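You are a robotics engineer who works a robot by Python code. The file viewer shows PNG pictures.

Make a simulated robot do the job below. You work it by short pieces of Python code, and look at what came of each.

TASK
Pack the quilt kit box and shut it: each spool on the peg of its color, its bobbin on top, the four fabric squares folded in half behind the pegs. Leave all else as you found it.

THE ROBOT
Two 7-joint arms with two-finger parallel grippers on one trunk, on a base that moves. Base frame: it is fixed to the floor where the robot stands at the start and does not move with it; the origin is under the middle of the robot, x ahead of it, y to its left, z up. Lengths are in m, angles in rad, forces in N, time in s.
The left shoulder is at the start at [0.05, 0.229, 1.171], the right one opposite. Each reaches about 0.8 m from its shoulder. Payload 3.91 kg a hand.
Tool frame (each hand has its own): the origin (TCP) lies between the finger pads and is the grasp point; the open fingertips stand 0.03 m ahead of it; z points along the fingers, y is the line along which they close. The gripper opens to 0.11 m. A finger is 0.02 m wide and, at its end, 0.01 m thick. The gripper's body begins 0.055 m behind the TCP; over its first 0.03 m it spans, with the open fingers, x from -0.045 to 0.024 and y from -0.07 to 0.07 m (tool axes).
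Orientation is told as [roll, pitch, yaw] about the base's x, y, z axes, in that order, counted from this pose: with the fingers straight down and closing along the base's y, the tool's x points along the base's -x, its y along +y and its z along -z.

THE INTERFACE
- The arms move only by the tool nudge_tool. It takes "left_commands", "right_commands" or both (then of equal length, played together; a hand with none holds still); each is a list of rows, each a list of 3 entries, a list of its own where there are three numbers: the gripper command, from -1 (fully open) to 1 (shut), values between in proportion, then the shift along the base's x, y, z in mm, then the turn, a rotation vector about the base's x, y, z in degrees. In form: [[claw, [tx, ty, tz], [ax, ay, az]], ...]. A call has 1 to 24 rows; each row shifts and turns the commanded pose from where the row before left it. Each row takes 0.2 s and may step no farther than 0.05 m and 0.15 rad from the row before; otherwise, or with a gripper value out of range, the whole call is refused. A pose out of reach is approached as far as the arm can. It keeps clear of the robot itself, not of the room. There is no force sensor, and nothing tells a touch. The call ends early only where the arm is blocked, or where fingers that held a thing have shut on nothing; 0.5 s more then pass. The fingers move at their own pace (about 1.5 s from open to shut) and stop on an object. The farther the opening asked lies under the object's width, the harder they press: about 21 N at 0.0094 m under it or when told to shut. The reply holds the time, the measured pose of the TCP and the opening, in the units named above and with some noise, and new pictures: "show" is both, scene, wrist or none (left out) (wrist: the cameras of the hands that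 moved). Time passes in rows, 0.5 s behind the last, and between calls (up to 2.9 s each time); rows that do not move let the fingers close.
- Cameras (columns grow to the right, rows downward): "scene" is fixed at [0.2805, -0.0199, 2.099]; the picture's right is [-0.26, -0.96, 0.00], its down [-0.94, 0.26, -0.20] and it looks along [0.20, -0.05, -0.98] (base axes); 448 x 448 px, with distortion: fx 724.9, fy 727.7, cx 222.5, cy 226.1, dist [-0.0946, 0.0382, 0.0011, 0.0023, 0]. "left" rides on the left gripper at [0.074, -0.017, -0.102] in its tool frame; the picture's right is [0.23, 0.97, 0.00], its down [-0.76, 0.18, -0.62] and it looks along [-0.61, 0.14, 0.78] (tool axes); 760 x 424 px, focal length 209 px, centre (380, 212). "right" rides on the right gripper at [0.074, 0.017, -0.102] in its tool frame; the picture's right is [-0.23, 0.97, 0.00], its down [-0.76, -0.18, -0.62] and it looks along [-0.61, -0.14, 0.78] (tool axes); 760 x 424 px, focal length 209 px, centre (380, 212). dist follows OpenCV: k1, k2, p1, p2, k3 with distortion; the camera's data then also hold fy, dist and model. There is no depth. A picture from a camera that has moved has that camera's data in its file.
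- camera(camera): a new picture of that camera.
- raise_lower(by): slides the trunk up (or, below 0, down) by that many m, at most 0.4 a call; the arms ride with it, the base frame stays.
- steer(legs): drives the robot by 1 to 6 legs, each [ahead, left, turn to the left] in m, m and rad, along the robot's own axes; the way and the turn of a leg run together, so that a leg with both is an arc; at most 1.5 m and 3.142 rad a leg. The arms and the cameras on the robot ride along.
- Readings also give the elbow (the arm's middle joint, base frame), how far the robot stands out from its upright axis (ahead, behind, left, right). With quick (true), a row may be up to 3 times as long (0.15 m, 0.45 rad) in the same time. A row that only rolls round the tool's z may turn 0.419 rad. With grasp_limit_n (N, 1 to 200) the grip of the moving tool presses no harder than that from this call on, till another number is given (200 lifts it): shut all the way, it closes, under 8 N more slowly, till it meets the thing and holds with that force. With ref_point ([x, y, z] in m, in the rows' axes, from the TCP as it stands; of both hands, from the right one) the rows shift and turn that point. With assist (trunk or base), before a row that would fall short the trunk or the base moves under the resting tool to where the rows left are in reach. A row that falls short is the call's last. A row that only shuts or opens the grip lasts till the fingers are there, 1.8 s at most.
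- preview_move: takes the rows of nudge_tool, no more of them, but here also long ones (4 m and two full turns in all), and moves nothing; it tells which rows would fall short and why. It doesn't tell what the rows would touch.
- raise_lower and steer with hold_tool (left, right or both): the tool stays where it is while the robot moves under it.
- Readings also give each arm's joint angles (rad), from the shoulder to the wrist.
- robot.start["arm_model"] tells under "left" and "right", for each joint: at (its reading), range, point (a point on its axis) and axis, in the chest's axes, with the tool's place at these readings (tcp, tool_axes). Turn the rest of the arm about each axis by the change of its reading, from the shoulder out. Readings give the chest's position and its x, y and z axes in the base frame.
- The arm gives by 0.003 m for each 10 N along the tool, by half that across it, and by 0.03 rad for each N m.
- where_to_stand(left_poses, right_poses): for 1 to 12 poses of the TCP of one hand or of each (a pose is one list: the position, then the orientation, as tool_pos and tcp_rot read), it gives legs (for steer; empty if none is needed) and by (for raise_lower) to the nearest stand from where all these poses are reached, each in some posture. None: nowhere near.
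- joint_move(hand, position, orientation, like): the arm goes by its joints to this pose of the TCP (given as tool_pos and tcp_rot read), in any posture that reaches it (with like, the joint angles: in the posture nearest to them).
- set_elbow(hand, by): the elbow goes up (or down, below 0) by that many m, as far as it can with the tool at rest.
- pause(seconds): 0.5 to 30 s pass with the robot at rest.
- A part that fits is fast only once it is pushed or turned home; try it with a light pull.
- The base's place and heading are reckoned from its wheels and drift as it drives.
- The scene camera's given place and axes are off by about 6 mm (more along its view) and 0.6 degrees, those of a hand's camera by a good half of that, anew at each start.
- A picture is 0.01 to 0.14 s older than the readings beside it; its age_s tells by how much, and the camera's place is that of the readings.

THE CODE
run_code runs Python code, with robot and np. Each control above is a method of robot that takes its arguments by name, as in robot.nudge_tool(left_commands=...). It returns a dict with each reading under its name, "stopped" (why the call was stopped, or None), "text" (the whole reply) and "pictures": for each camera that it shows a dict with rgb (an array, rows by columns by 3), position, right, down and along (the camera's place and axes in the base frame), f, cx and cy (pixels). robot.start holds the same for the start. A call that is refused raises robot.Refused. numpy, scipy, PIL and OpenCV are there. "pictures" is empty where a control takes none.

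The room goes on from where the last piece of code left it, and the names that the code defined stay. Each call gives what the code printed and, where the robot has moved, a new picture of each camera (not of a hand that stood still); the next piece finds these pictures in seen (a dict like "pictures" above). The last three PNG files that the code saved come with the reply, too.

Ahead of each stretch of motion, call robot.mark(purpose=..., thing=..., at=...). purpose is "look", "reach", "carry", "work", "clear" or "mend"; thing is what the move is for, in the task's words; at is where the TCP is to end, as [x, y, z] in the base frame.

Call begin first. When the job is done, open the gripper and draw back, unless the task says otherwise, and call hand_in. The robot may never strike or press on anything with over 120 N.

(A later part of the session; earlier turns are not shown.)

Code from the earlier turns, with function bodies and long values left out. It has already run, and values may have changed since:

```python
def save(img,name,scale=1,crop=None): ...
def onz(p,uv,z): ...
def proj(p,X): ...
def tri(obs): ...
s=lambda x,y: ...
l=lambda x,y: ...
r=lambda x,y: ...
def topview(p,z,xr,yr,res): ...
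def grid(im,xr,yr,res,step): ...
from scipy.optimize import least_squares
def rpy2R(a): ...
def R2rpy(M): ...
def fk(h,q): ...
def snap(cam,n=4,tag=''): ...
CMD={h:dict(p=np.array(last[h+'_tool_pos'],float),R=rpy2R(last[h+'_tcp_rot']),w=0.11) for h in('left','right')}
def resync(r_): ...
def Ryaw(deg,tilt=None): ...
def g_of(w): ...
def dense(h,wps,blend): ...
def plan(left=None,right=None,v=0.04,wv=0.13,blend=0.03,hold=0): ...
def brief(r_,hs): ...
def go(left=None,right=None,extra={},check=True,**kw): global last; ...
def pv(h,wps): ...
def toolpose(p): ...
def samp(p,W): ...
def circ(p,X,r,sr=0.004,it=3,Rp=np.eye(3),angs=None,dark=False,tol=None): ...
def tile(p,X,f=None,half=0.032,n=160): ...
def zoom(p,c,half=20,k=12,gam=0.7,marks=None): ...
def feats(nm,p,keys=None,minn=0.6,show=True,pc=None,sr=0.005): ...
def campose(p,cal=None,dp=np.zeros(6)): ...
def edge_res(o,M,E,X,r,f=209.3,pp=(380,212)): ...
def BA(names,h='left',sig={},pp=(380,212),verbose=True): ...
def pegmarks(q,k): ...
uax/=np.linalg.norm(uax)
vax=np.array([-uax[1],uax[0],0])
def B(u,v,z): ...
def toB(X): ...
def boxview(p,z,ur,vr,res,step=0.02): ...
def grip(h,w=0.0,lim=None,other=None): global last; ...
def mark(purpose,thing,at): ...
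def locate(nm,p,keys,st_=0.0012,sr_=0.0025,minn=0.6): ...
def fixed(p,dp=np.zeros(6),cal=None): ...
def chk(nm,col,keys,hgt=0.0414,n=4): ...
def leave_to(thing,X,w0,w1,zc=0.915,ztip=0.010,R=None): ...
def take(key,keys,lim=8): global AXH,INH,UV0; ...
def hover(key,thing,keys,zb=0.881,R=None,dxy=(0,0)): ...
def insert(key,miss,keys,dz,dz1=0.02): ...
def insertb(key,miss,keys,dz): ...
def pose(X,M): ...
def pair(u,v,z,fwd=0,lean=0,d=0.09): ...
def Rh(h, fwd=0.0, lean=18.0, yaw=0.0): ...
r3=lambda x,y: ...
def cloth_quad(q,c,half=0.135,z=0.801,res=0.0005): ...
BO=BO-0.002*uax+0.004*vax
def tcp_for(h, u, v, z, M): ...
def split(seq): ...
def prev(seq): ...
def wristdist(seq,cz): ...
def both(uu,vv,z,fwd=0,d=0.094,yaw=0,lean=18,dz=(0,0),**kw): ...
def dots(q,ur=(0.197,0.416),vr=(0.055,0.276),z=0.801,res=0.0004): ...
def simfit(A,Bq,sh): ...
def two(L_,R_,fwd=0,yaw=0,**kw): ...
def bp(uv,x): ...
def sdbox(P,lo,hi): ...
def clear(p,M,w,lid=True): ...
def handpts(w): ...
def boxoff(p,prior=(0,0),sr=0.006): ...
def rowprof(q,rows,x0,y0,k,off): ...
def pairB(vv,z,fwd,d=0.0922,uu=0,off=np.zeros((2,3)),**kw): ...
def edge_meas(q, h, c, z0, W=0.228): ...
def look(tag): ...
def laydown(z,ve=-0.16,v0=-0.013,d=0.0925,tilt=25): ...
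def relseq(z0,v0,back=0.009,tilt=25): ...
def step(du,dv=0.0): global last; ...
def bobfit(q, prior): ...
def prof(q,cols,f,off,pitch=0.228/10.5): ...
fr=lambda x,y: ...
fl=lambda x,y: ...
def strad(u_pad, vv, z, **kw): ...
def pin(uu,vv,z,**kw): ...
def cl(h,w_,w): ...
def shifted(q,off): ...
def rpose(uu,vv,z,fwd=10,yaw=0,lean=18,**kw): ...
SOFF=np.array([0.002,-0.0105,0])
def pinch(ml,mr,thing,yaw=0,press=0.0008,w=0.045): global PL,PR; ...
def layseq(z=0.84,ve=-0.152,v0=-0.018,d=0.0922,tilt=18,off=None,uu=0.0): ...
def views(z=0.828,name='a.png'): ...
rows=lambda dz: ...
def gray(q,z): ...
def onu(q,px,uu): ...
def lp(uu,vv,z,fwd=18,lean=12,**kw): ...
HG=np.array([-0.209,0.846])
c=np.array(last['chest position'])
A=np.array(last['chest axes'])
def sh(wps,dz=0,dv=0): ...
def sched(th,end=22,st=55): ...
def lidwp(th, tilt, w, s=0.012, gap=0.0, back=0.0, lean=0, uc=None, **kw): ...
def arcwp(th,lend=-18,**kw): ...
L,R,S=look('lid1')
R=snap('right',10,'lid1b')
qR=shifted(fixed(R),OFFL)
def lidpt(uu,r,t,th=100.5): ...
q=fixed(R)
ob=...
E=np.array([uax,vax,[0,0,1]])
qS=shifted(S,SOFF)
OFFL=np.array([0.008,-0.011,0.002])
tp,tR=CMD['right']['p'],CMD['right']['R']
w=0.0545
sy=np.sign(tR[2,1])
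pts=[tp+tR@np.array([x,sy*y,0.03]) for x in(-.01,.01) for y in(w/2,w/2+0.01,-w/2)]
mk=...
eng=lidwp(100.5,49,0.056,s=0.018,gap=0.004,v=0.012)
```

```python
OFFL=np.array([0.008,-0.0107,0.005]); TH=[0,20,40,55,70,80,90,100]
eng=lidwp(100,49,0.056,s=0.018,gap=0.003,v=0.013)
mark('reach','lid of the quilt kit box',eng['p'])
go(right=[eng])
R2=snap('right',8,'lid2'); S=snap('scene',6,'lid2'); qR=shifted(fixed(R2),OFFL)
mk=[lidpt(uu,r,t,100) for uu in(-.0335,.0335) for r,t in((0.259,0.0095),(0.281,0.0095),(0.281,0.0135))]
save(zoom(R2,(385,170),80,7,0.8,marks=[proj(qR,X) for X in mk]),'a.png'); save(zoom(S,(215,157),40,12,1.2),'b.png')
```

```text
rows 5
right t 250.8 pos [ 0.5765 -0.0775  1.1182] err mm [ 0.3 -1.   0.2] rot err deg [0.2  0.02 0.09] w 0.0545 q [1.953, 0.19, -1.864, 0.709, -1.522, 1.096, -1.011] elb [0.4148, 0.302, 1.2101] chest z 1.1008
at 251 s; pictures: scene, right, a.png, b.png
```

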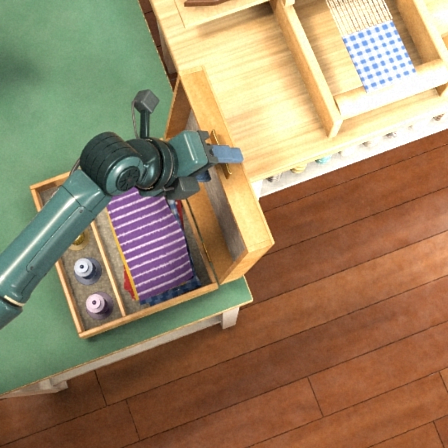

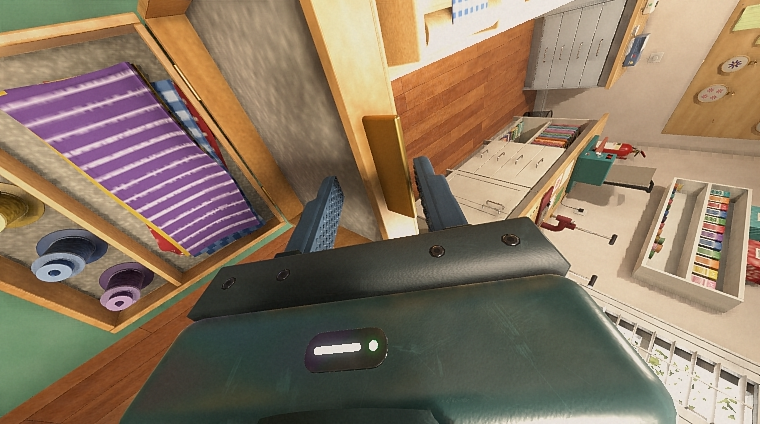

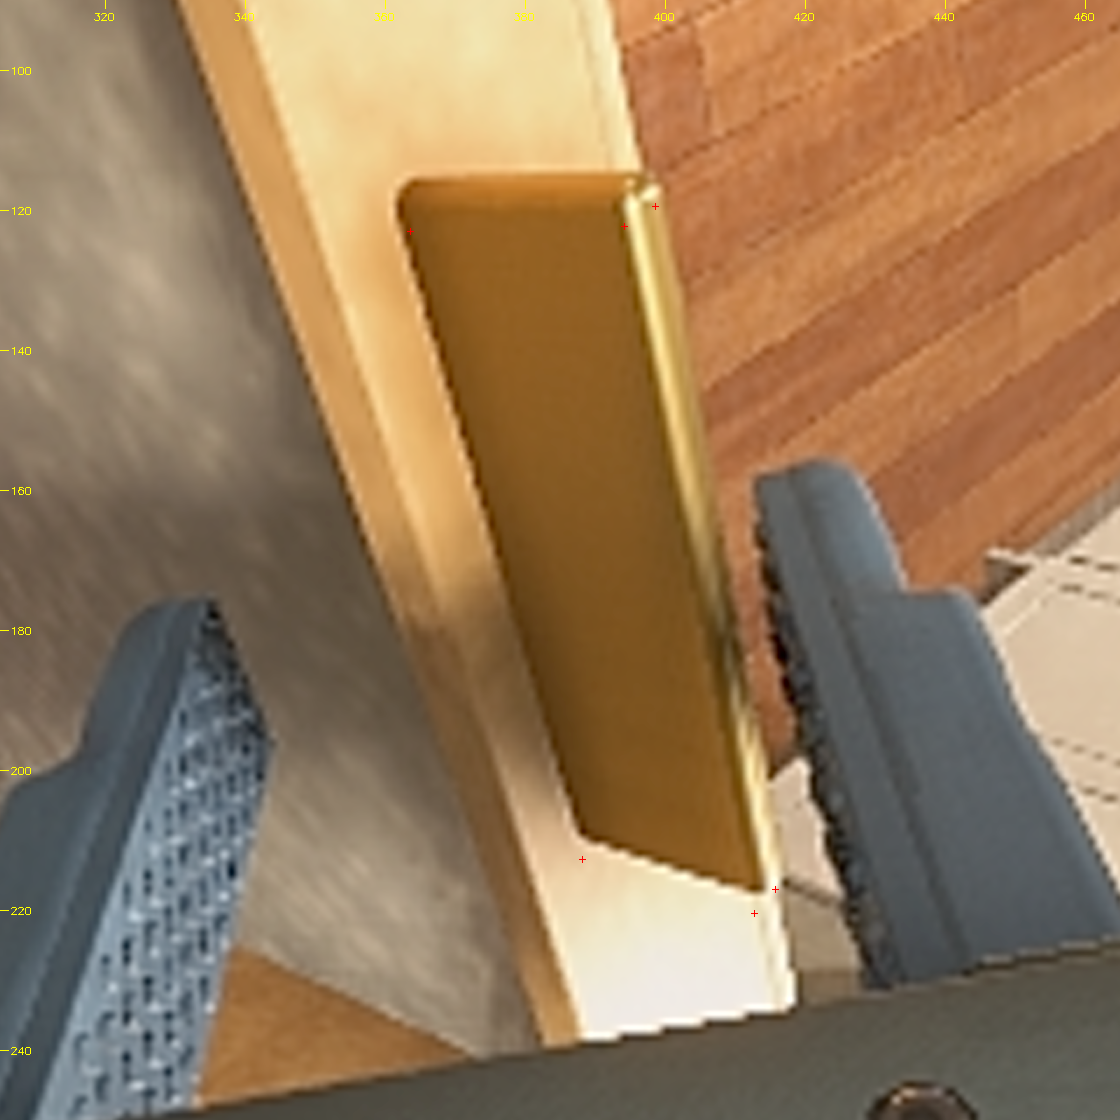

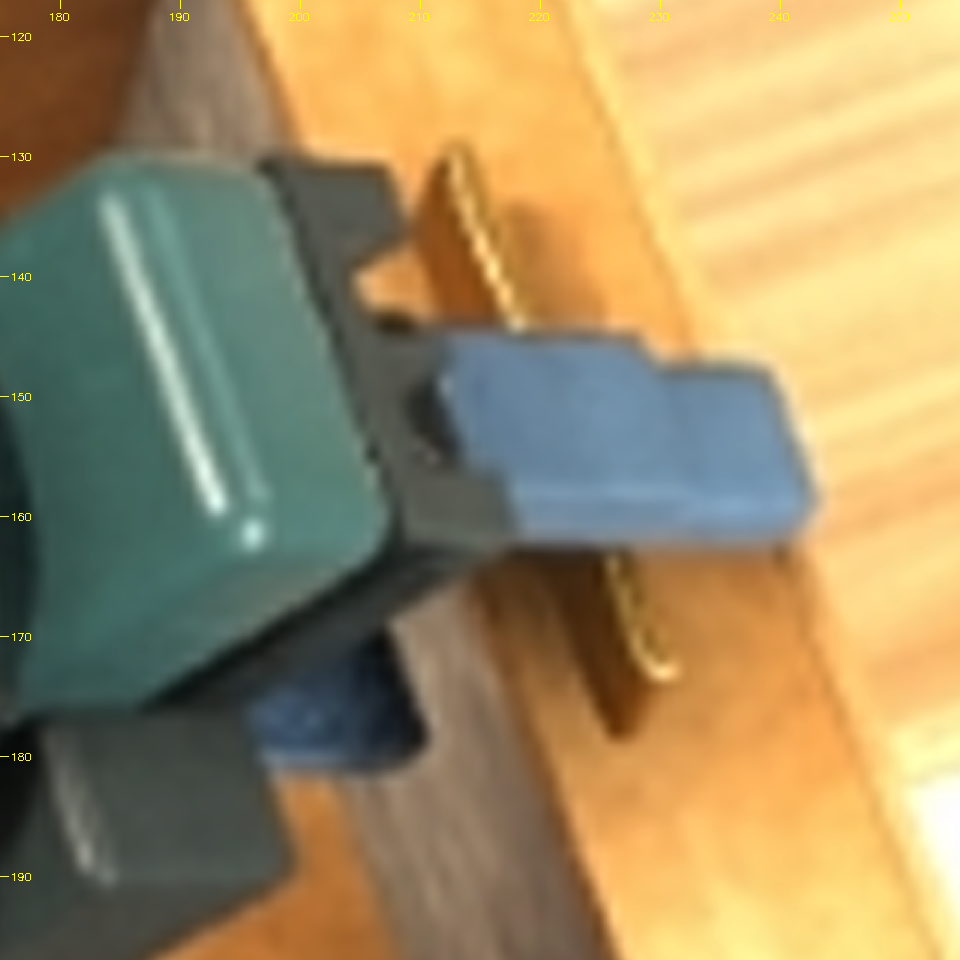

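```python
q1=fixed(R); q2=fixed(R2)
o2={'tn':(413.3,217.3),'tf':(394.0,118.3),'bn':(387.7,209.2),'bf':(361.5,119.8)}
def tolid(X,th=100):
    b=toB(X)-OFFL; a=np.radians(th); d=b[1:]-HG; return np.array([b[0],d@[np.cos(a),np.sin(a)],d@[-np.sin(a),np.cos(a)]])
for k_ in o2:
    X,r_=tri([(q1,ob[k_][0]),(q2,o2[k_])]); print(k_,np.round(tolid(X),4),np.round(r_,4))
def res(x):
    o=[]
    for k_ in o2:
        m=ob[k_][1]; X=lidpt(np.sign(m[0])*x[4],0.281 if m[1]>0.27 else 0.259+x[3],m[2],100)+x[:3]@E
        o+=[proj(q1,X)-np.array(ob[k_][0]),proj(q2,X)-np.array(o2[k_])]
    return np.concatenate(o)
r_=least_squares(res,np.r_[OFFL,0,0.0335],x_scale=1e-3); print(np.round(r_.x,4),np.round(r_.fun,1))
print(bobfit(q2,OFFL))
```

```text
tn [-0.0308  0.2817  0.01  ] [0.0001 0.0001]
tf [0.0379 0.2876 0.0018] [0. 0.]
bn [-0.0307  0.2587  0.0102] [0. 0.]
bf [0.0383 0.2682 0.0001] [0. 0.]
[ 0.0117 -0.0093  0.0074 -0.0005  0.0325] [-0.7 -0.3 -0.4  0.4  0.7  0.6  0.3 -0.5 -0.5 -0.2 -0.6  0.6  0.3  0.6
  0.5 -0.8]
(array([ 0.0058, -0.0106,  0.0016]), 1)
at 251 s; pictures: none, as the robot has not moved
```

```python
OFFL=np.array([0.009,-0.0103,0.006])
def arcwp(th,lend=-16,**kw):
    f=lambda y: float(np.interp(th,TH,y))
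    return lidwp(th,f([24,34,46,56,64,64,57,49]),f([.014,.014,.014,.014,.015,.017,.037,.056]),s=f([.014,.014,.013,.013,.013,.012,.014,.018]),lean=f([lend,lend,lend*.8,lend*.5,lend*.2,0,0,0]),**kw)
W=[arcwp(th,v=v_) for th,v_ in((99,0.005),(96,0.01),(92,0.014),(88,0.014),(84,0.014),(80,0.014),(76,0.014),(72,0.014),(68,0.014))]
print(robot.preview_move(right_commands=pv('right',W))['text'])
mark('work','lid of the quilt kit box',W[-1]['p'])
go(right=W,blend=0.004)
R3=snap('right',6,'lid3'); S=snap('scene',5,'lid3'); qR=shifted(fixed(R3),OFFL)
mk=[lidpt(uu,r,t,68) for uu in(-.0325,.0325) for r,t in((0.259,0.0095),(0.281,0.0095),(0.281,0.0135))]
save(zoom(R3,(380,170),80,7,0.8,marks=[proj(qR,X) for X in mk]),'a.png'); save(S['rgb'],'c.png',4,crop=(0,60,290,360))
```

```text
every row is in reach
rows 14
right t 254.1 pos [0.5658 0.0661 1.1304] err mm [-0.  -0.2  0.5] rot err deg [-0.08 -0.22 -0.1 ] w 0.0146 q [2.189, 0.428, -1.897, 1.34, -1.421, 1.395, -0.684] elb [0.3391, 0.3419, 1.263] chest z 1.1001
at 254 s; pictures: scene, right, a.png, c.png
```

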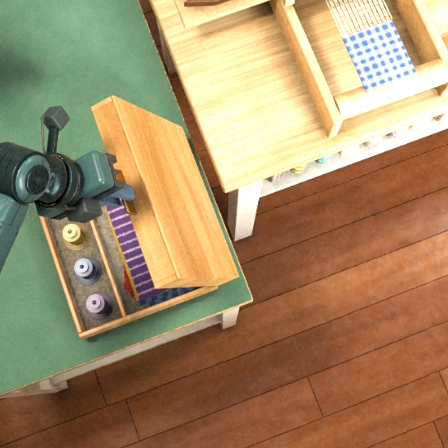

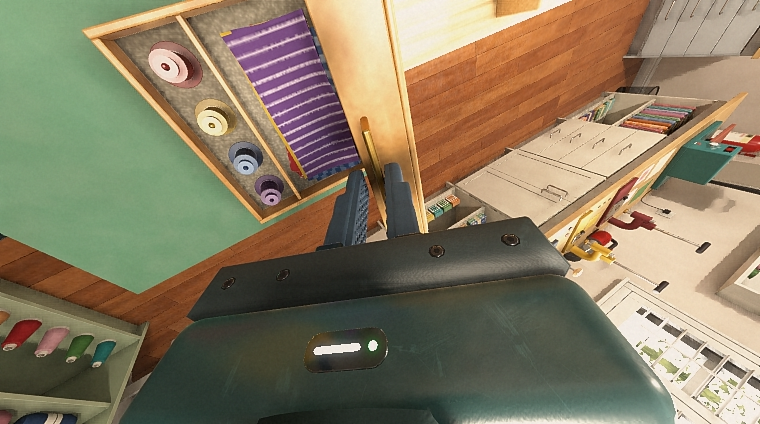

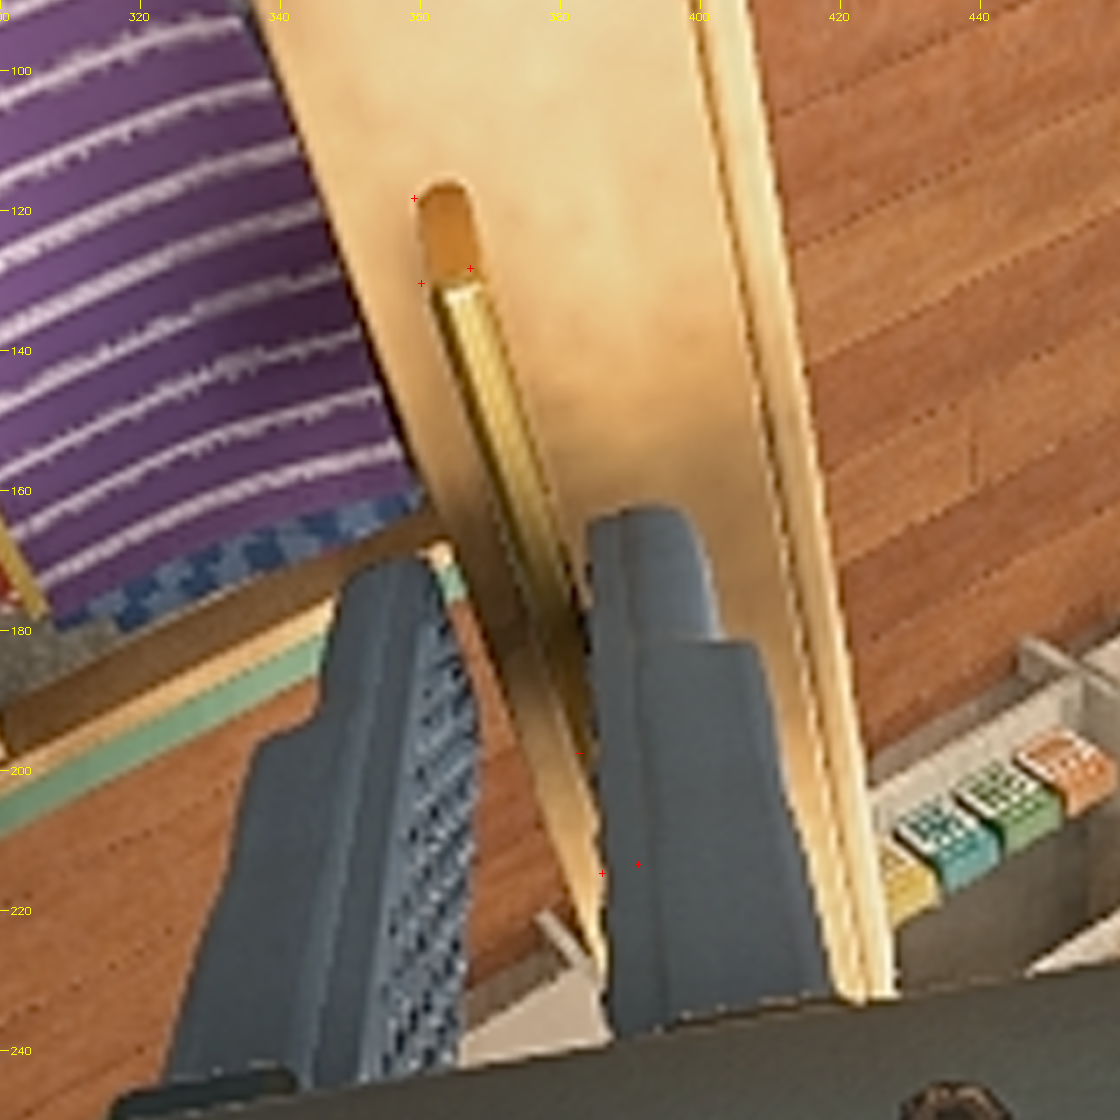

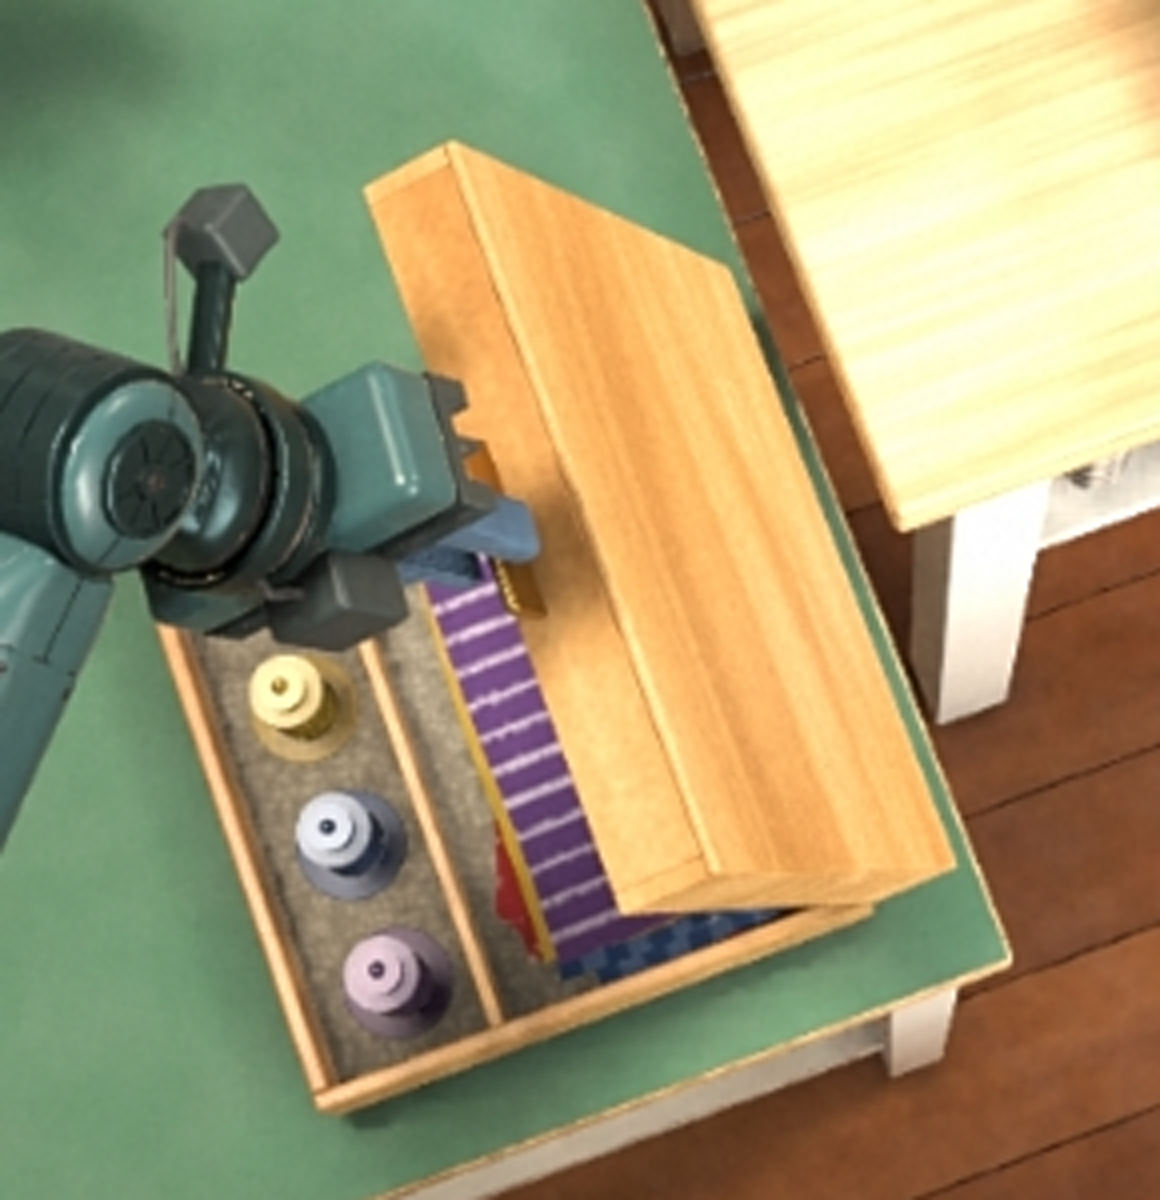

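```python
Wall=[arcwp(th,v=0.017) for th in np.arange(64,-1,-4)]
print(robot.preview_move(right_commands=pv('right',Wall))['text'])
W=[arcwp(th,v=0.017) for th in np.arange(64,19,-4)]
mark('work','lid of the quilt kit box',Wall[-1]['p'])
go(right=W,blend=0.004)
R4=snap('right',6,'lid4'); S=snap('scene',5,'lid4'); qR=shifted(fixed(R4),OFFL)
mk=[lidpt(uu,r,t,20) for uu in(-.0325,.0325) for r,t in((0.259,0.0095),(0.281,0.0095),(0.281,0.0135))]
save(zoom(R4,(380,170),80,7,0.8,marks=[proj(qR,X) for X in mk]),'a.png'); save(S['rgb'],'c.png',4,crop=(0,100,290,380))
```

```text
every row is in reach
rows 16
right t 257.8 pos [0.5562 0.2352 0.9683] err mm [0.  0.1 0.4] rot err deg [-0.06  0.14  0.12] w 0.015 q [2.143, 0.344, -2.201, 2.381, -2.227, 1.614, 0.661] elb [0.3619, 0.3282, 1.2511] chest z 1.1002
at 258 s; pictures: scene, right, a.png, c.png
```

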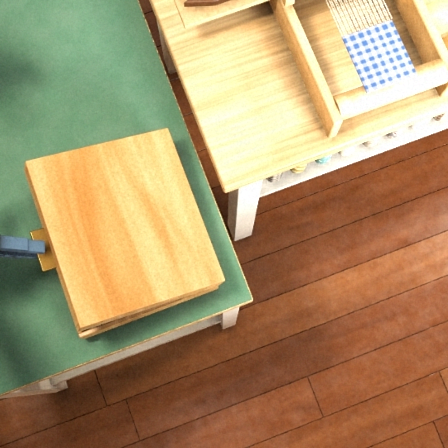

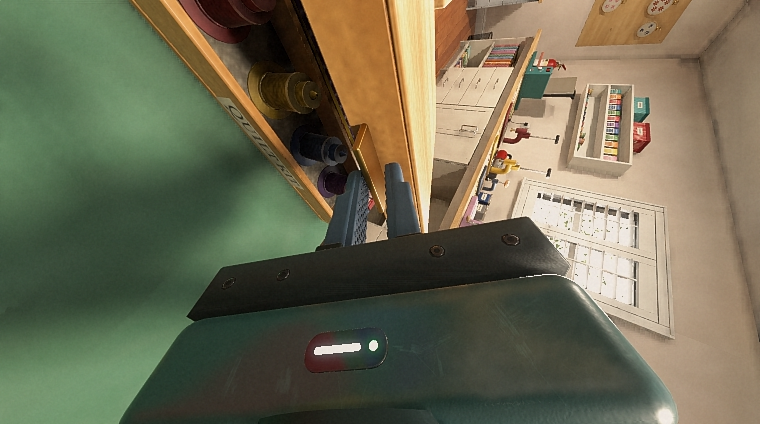

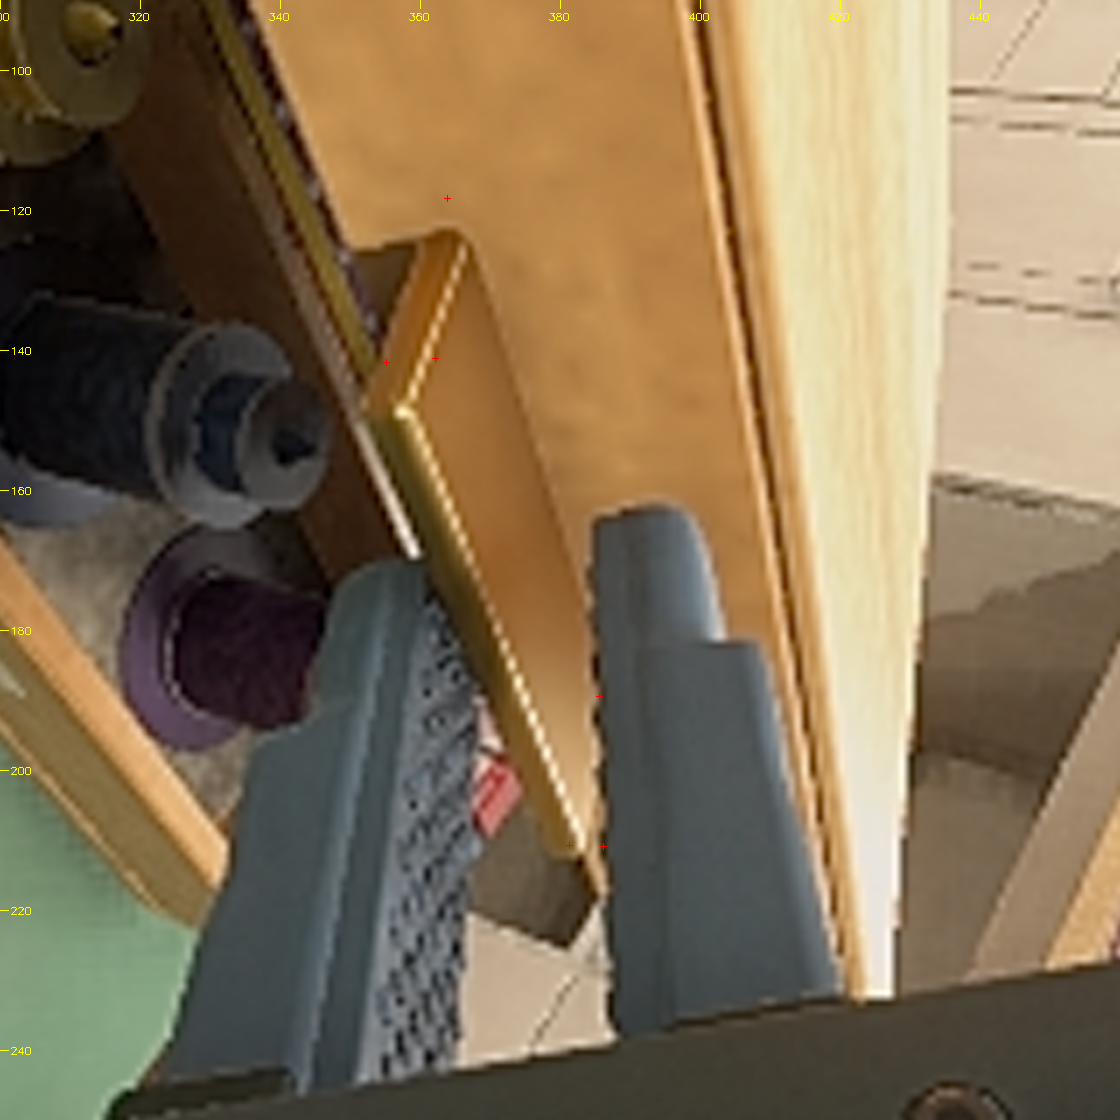

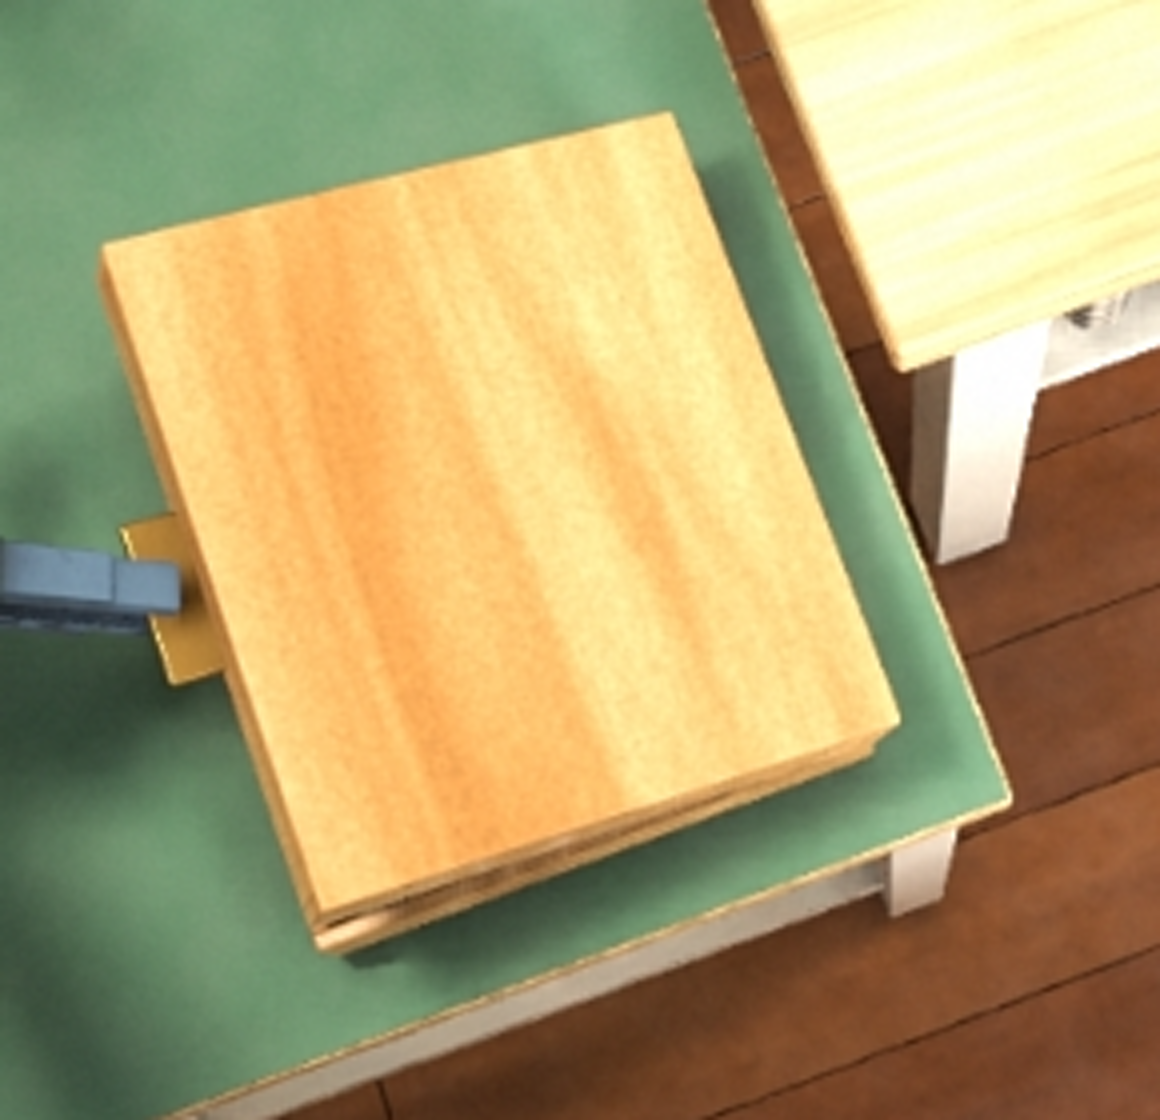

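```python
W=[arcwp(16,v=0.015),arcwp(12,v=0.015),arcwp(8,v=0.013),arcwp(4,v=0.009),arcwp(0.0,v=0.005)]
print(robot.preview_move(right_commands=pv('right',W))['text'])
mark('work','lid of the quilt kit box',W[-1]['p'])
go(right=W,blend=0.004)
R5=snap('right',8,'lid5'); S=snap('scene',5,'lid5'); qR=shifted(fixed(R5),OFFL)
mk=[lidpt(uu,r,t,0) for uu in(-.0325,.0325) for r,t in((0.259,0.0095),(0.281,0.0095),(0.281,0.0135))]
save(zoom(R5,(365,130),110,5,0.7,marks=[proj(qR,X) for X in mk]),'a.png'); save(S['rgb'],'c.png',4,crop=(0,100,290,380))
```

```text
every row is in reach
rows 12
right t 260.5 pos [0.5543 0.2566 0.8718] err mm [ 0.2 -0.8 -0.2] rot err deg [-0.12  0.17 -0.06] w 0.0146 q [1.819, 0.112, -2.44, 2.325, -2.55, 1.874, 1.045] elb [0.434, 0.288, 1.1599] chest z 1.099
at 261 s; pictures: scene, right, a.png, c.png
```

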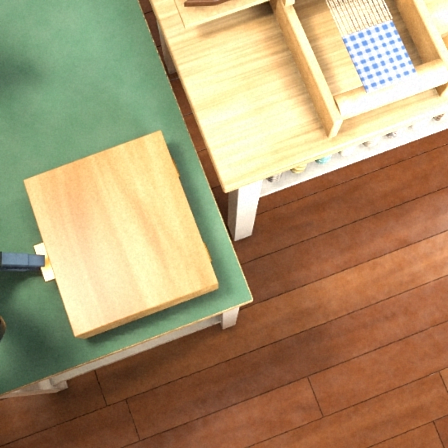

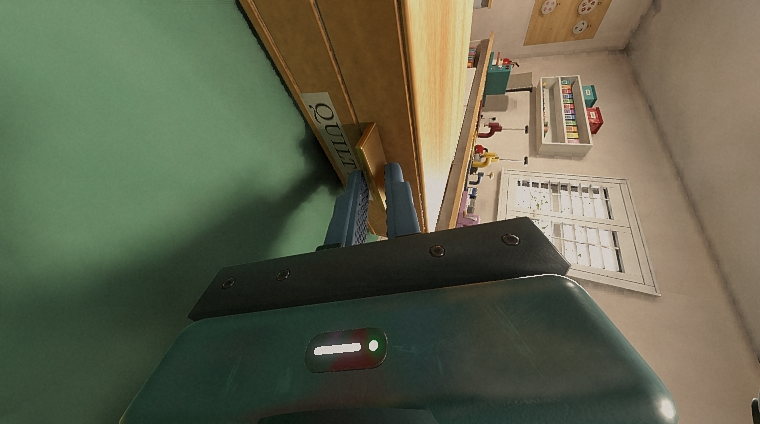

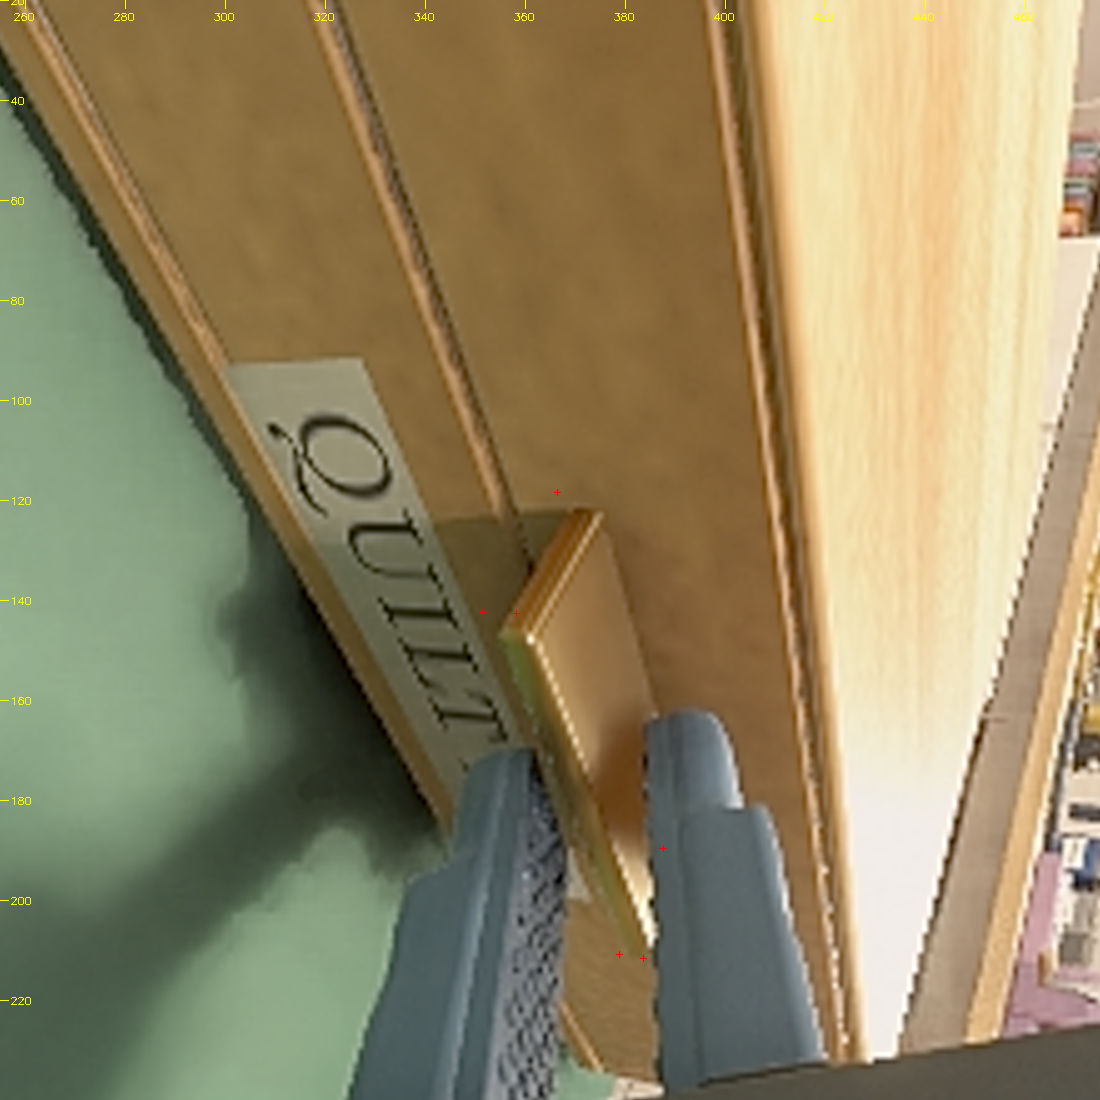

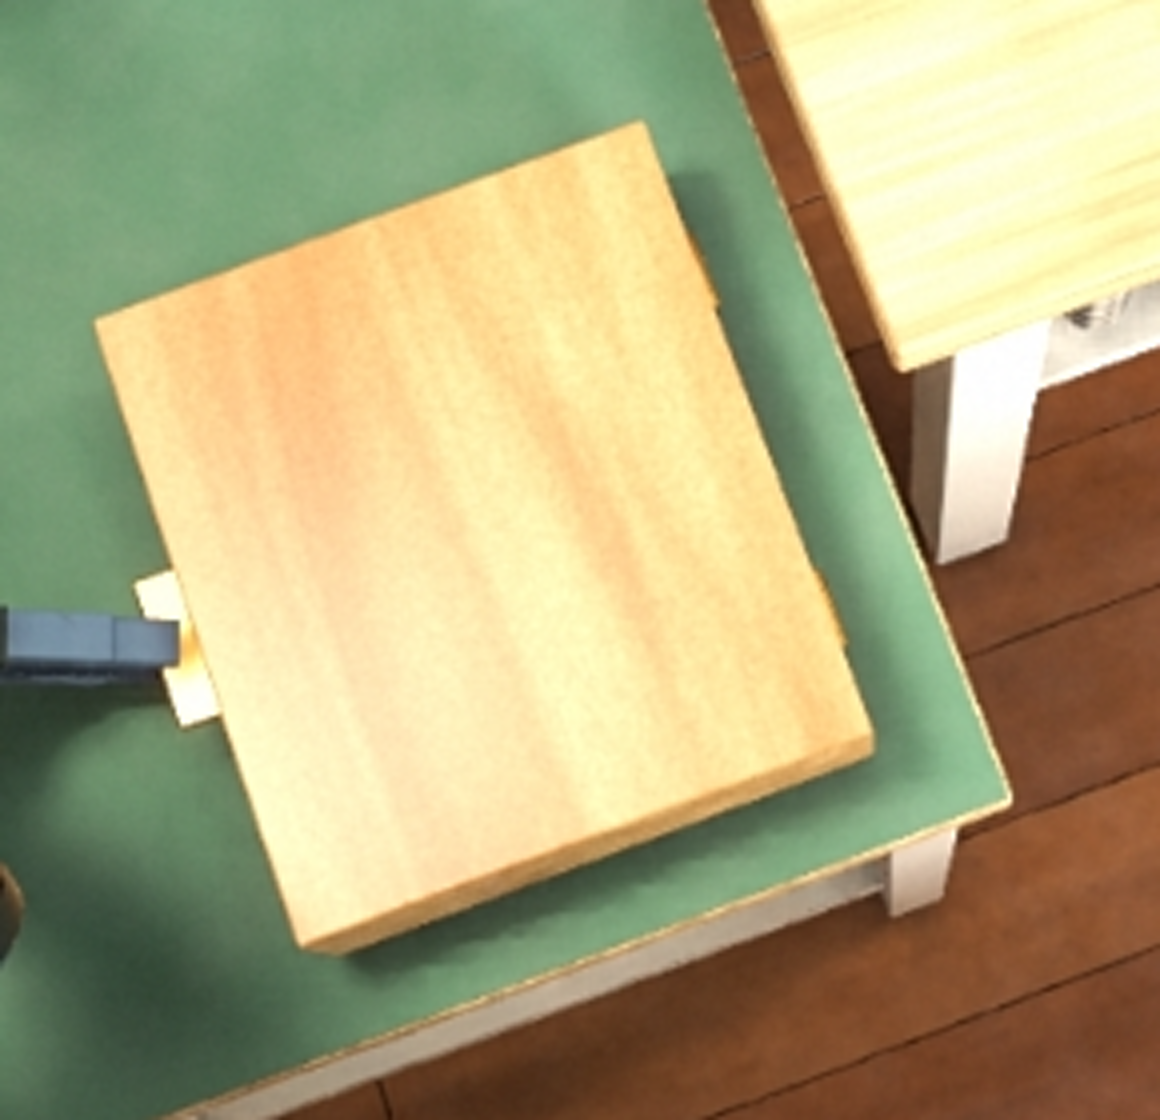

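```python
w1=dict(CMD['right']); p0=w1['p']; M0=w1['R']
Mf=Rh('right',90-50,-16,0)
W=[dict(p=p0-0.028*M0[:,2],R=M0,w=0.03,v=0.01,b=0.008),
   dict(p=B(*(np.array([0.01,0.09,0.93])+OFFL))-0.03*Rh('right',90-34,-16,0)[:,2],R=Rh('right',90-34,-16,0),w=0.06,v=0.025,b=0.02),
   dict(p=B(*(np.array([0.02,0.085,1.02])+OFFL))-0.03*Mf[:,2],R=Mf,w=0.11,v=0.03)]
print(robot.preview_move(right_commands=pv('right',W))['text'])
print([round(float(np.linalg.norm(w['p']-0.19*w['R'][:,2]-(c+A[0]*0.05-A[1]*0.229))),3) for w in W])
out,ends=plan(None,W)
for p,M,w in ends['right']:
    X=handpts(w)@M.T+p-BO-OFFL@E; P=np.stack([X@uax,X@vax,X[:,2]],1)
    print(round(w,3),round(sdbox(P,(-.143,-.21,.8),(.143,.05,.888)).min()*1000,1),round(sdbox(P,(-.035,.045,.8555),(.035,.073,.8595)).min()*1000,1),round(P[:,2].min(),3))
print(robot.preview_move(**out)['text'])
```

```text
every row is in reach
[0.262, 0.243, 0.291]
0.017 7.8 3.3 0.836
0.023 15.3 8.8 0.84
0.028 22.6 15.5 0.842
0.037 28.1 21.1 0.853
0.047 41.5 32.6 0.872
0.057 53.9 47.4 0.891
0.072 67.1 67.8 0.913
0.087 86.1 91.9 0.938
0.103 108.7 117.7 0.963
0.11 120.9 131.1 0.976
every row is in reach
at 261 s; pictures: scene
```

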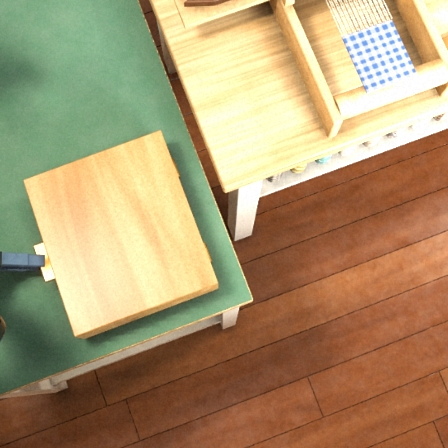

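```python
mark('clear','lid of the quilt kit box',W[-1]['p'])
go(right=W)
L,R,S=look('end')
save(R['rgb'],'a.png',1.6); save(S['rgb'],'c.png',2)
```

```text
rows 10
right t 262.9 pos [0.5806 0.2735 1.0483] err mm [-0.1 -0.3  0.2] rot err deg [0.05 0.13 0.15] w 0.11 q [2.339, 0.403, -1.906, 2.279, -1.639, 1.564, 0.305] elb [0.343, 0.3679, 1.2981] chest z 1.0999
at 263 s; pictures: scene, right, a.png, c.png
```

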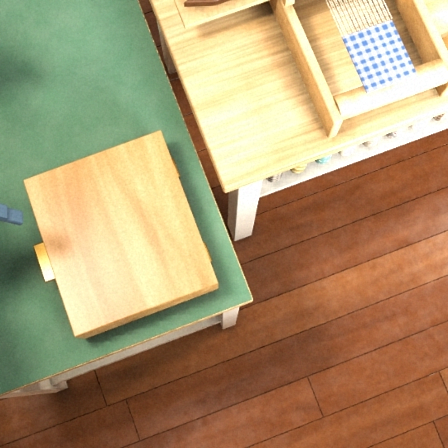

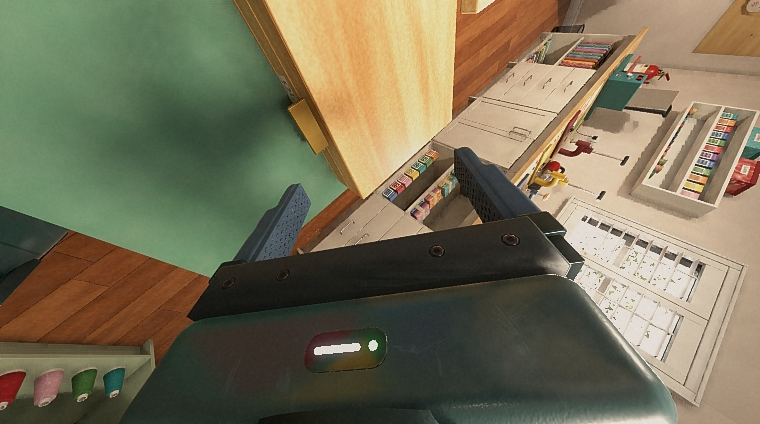

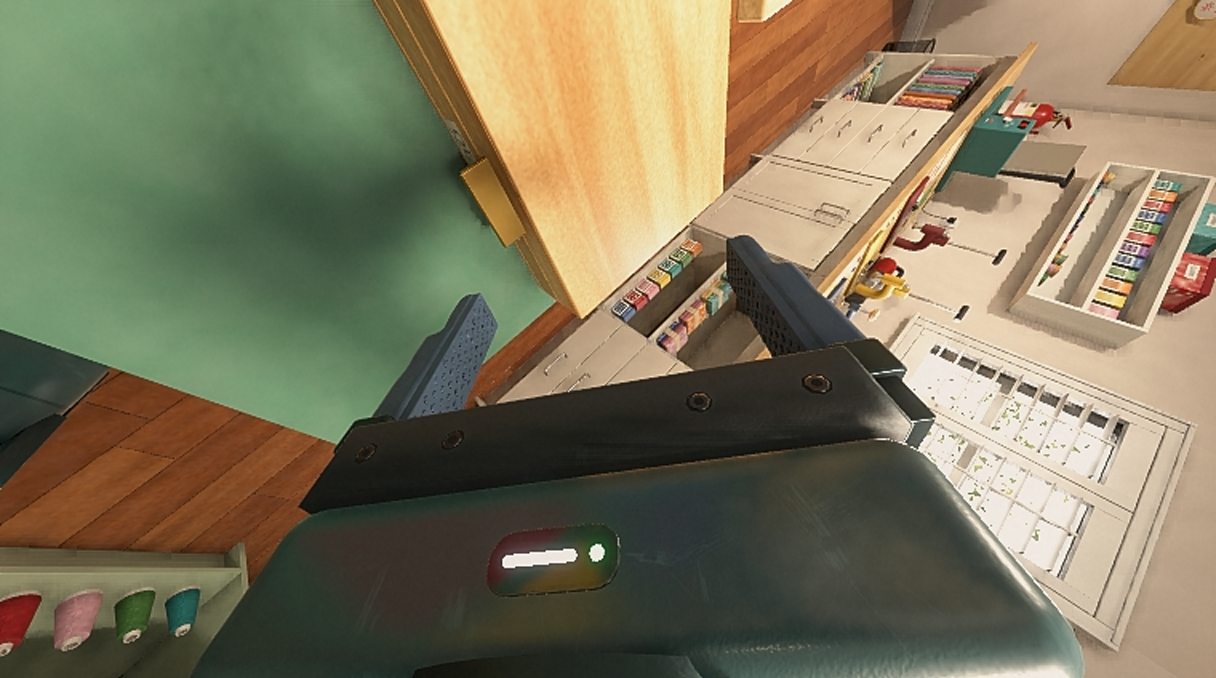

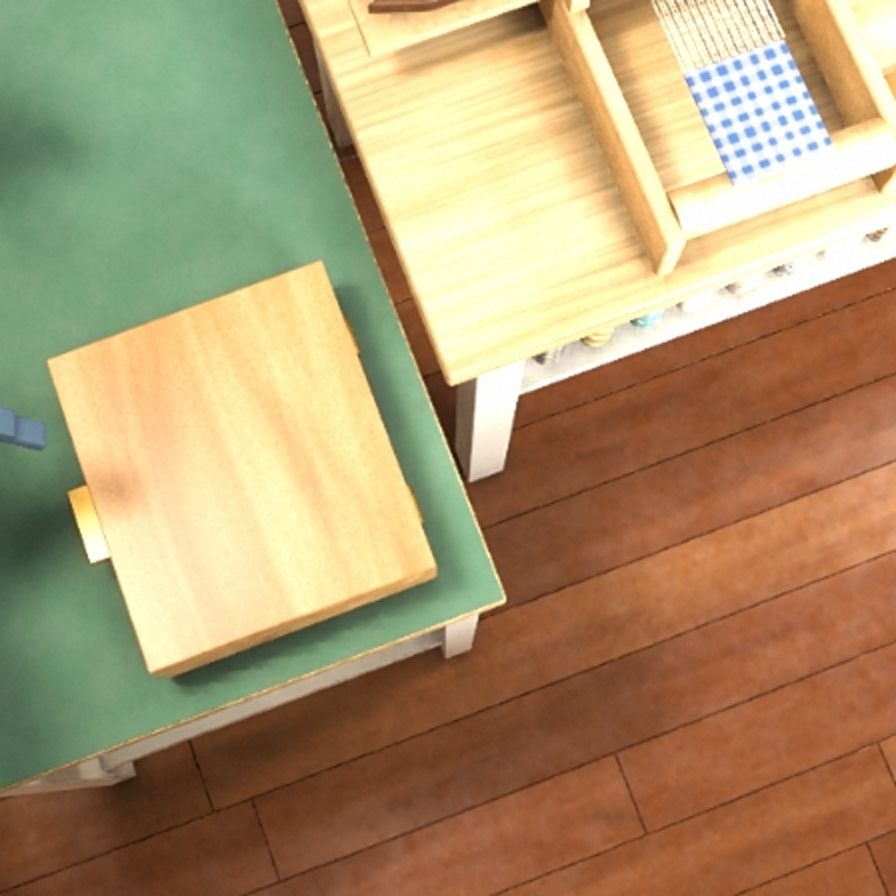

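Request:
hand_in()

```text
Handed in.
```

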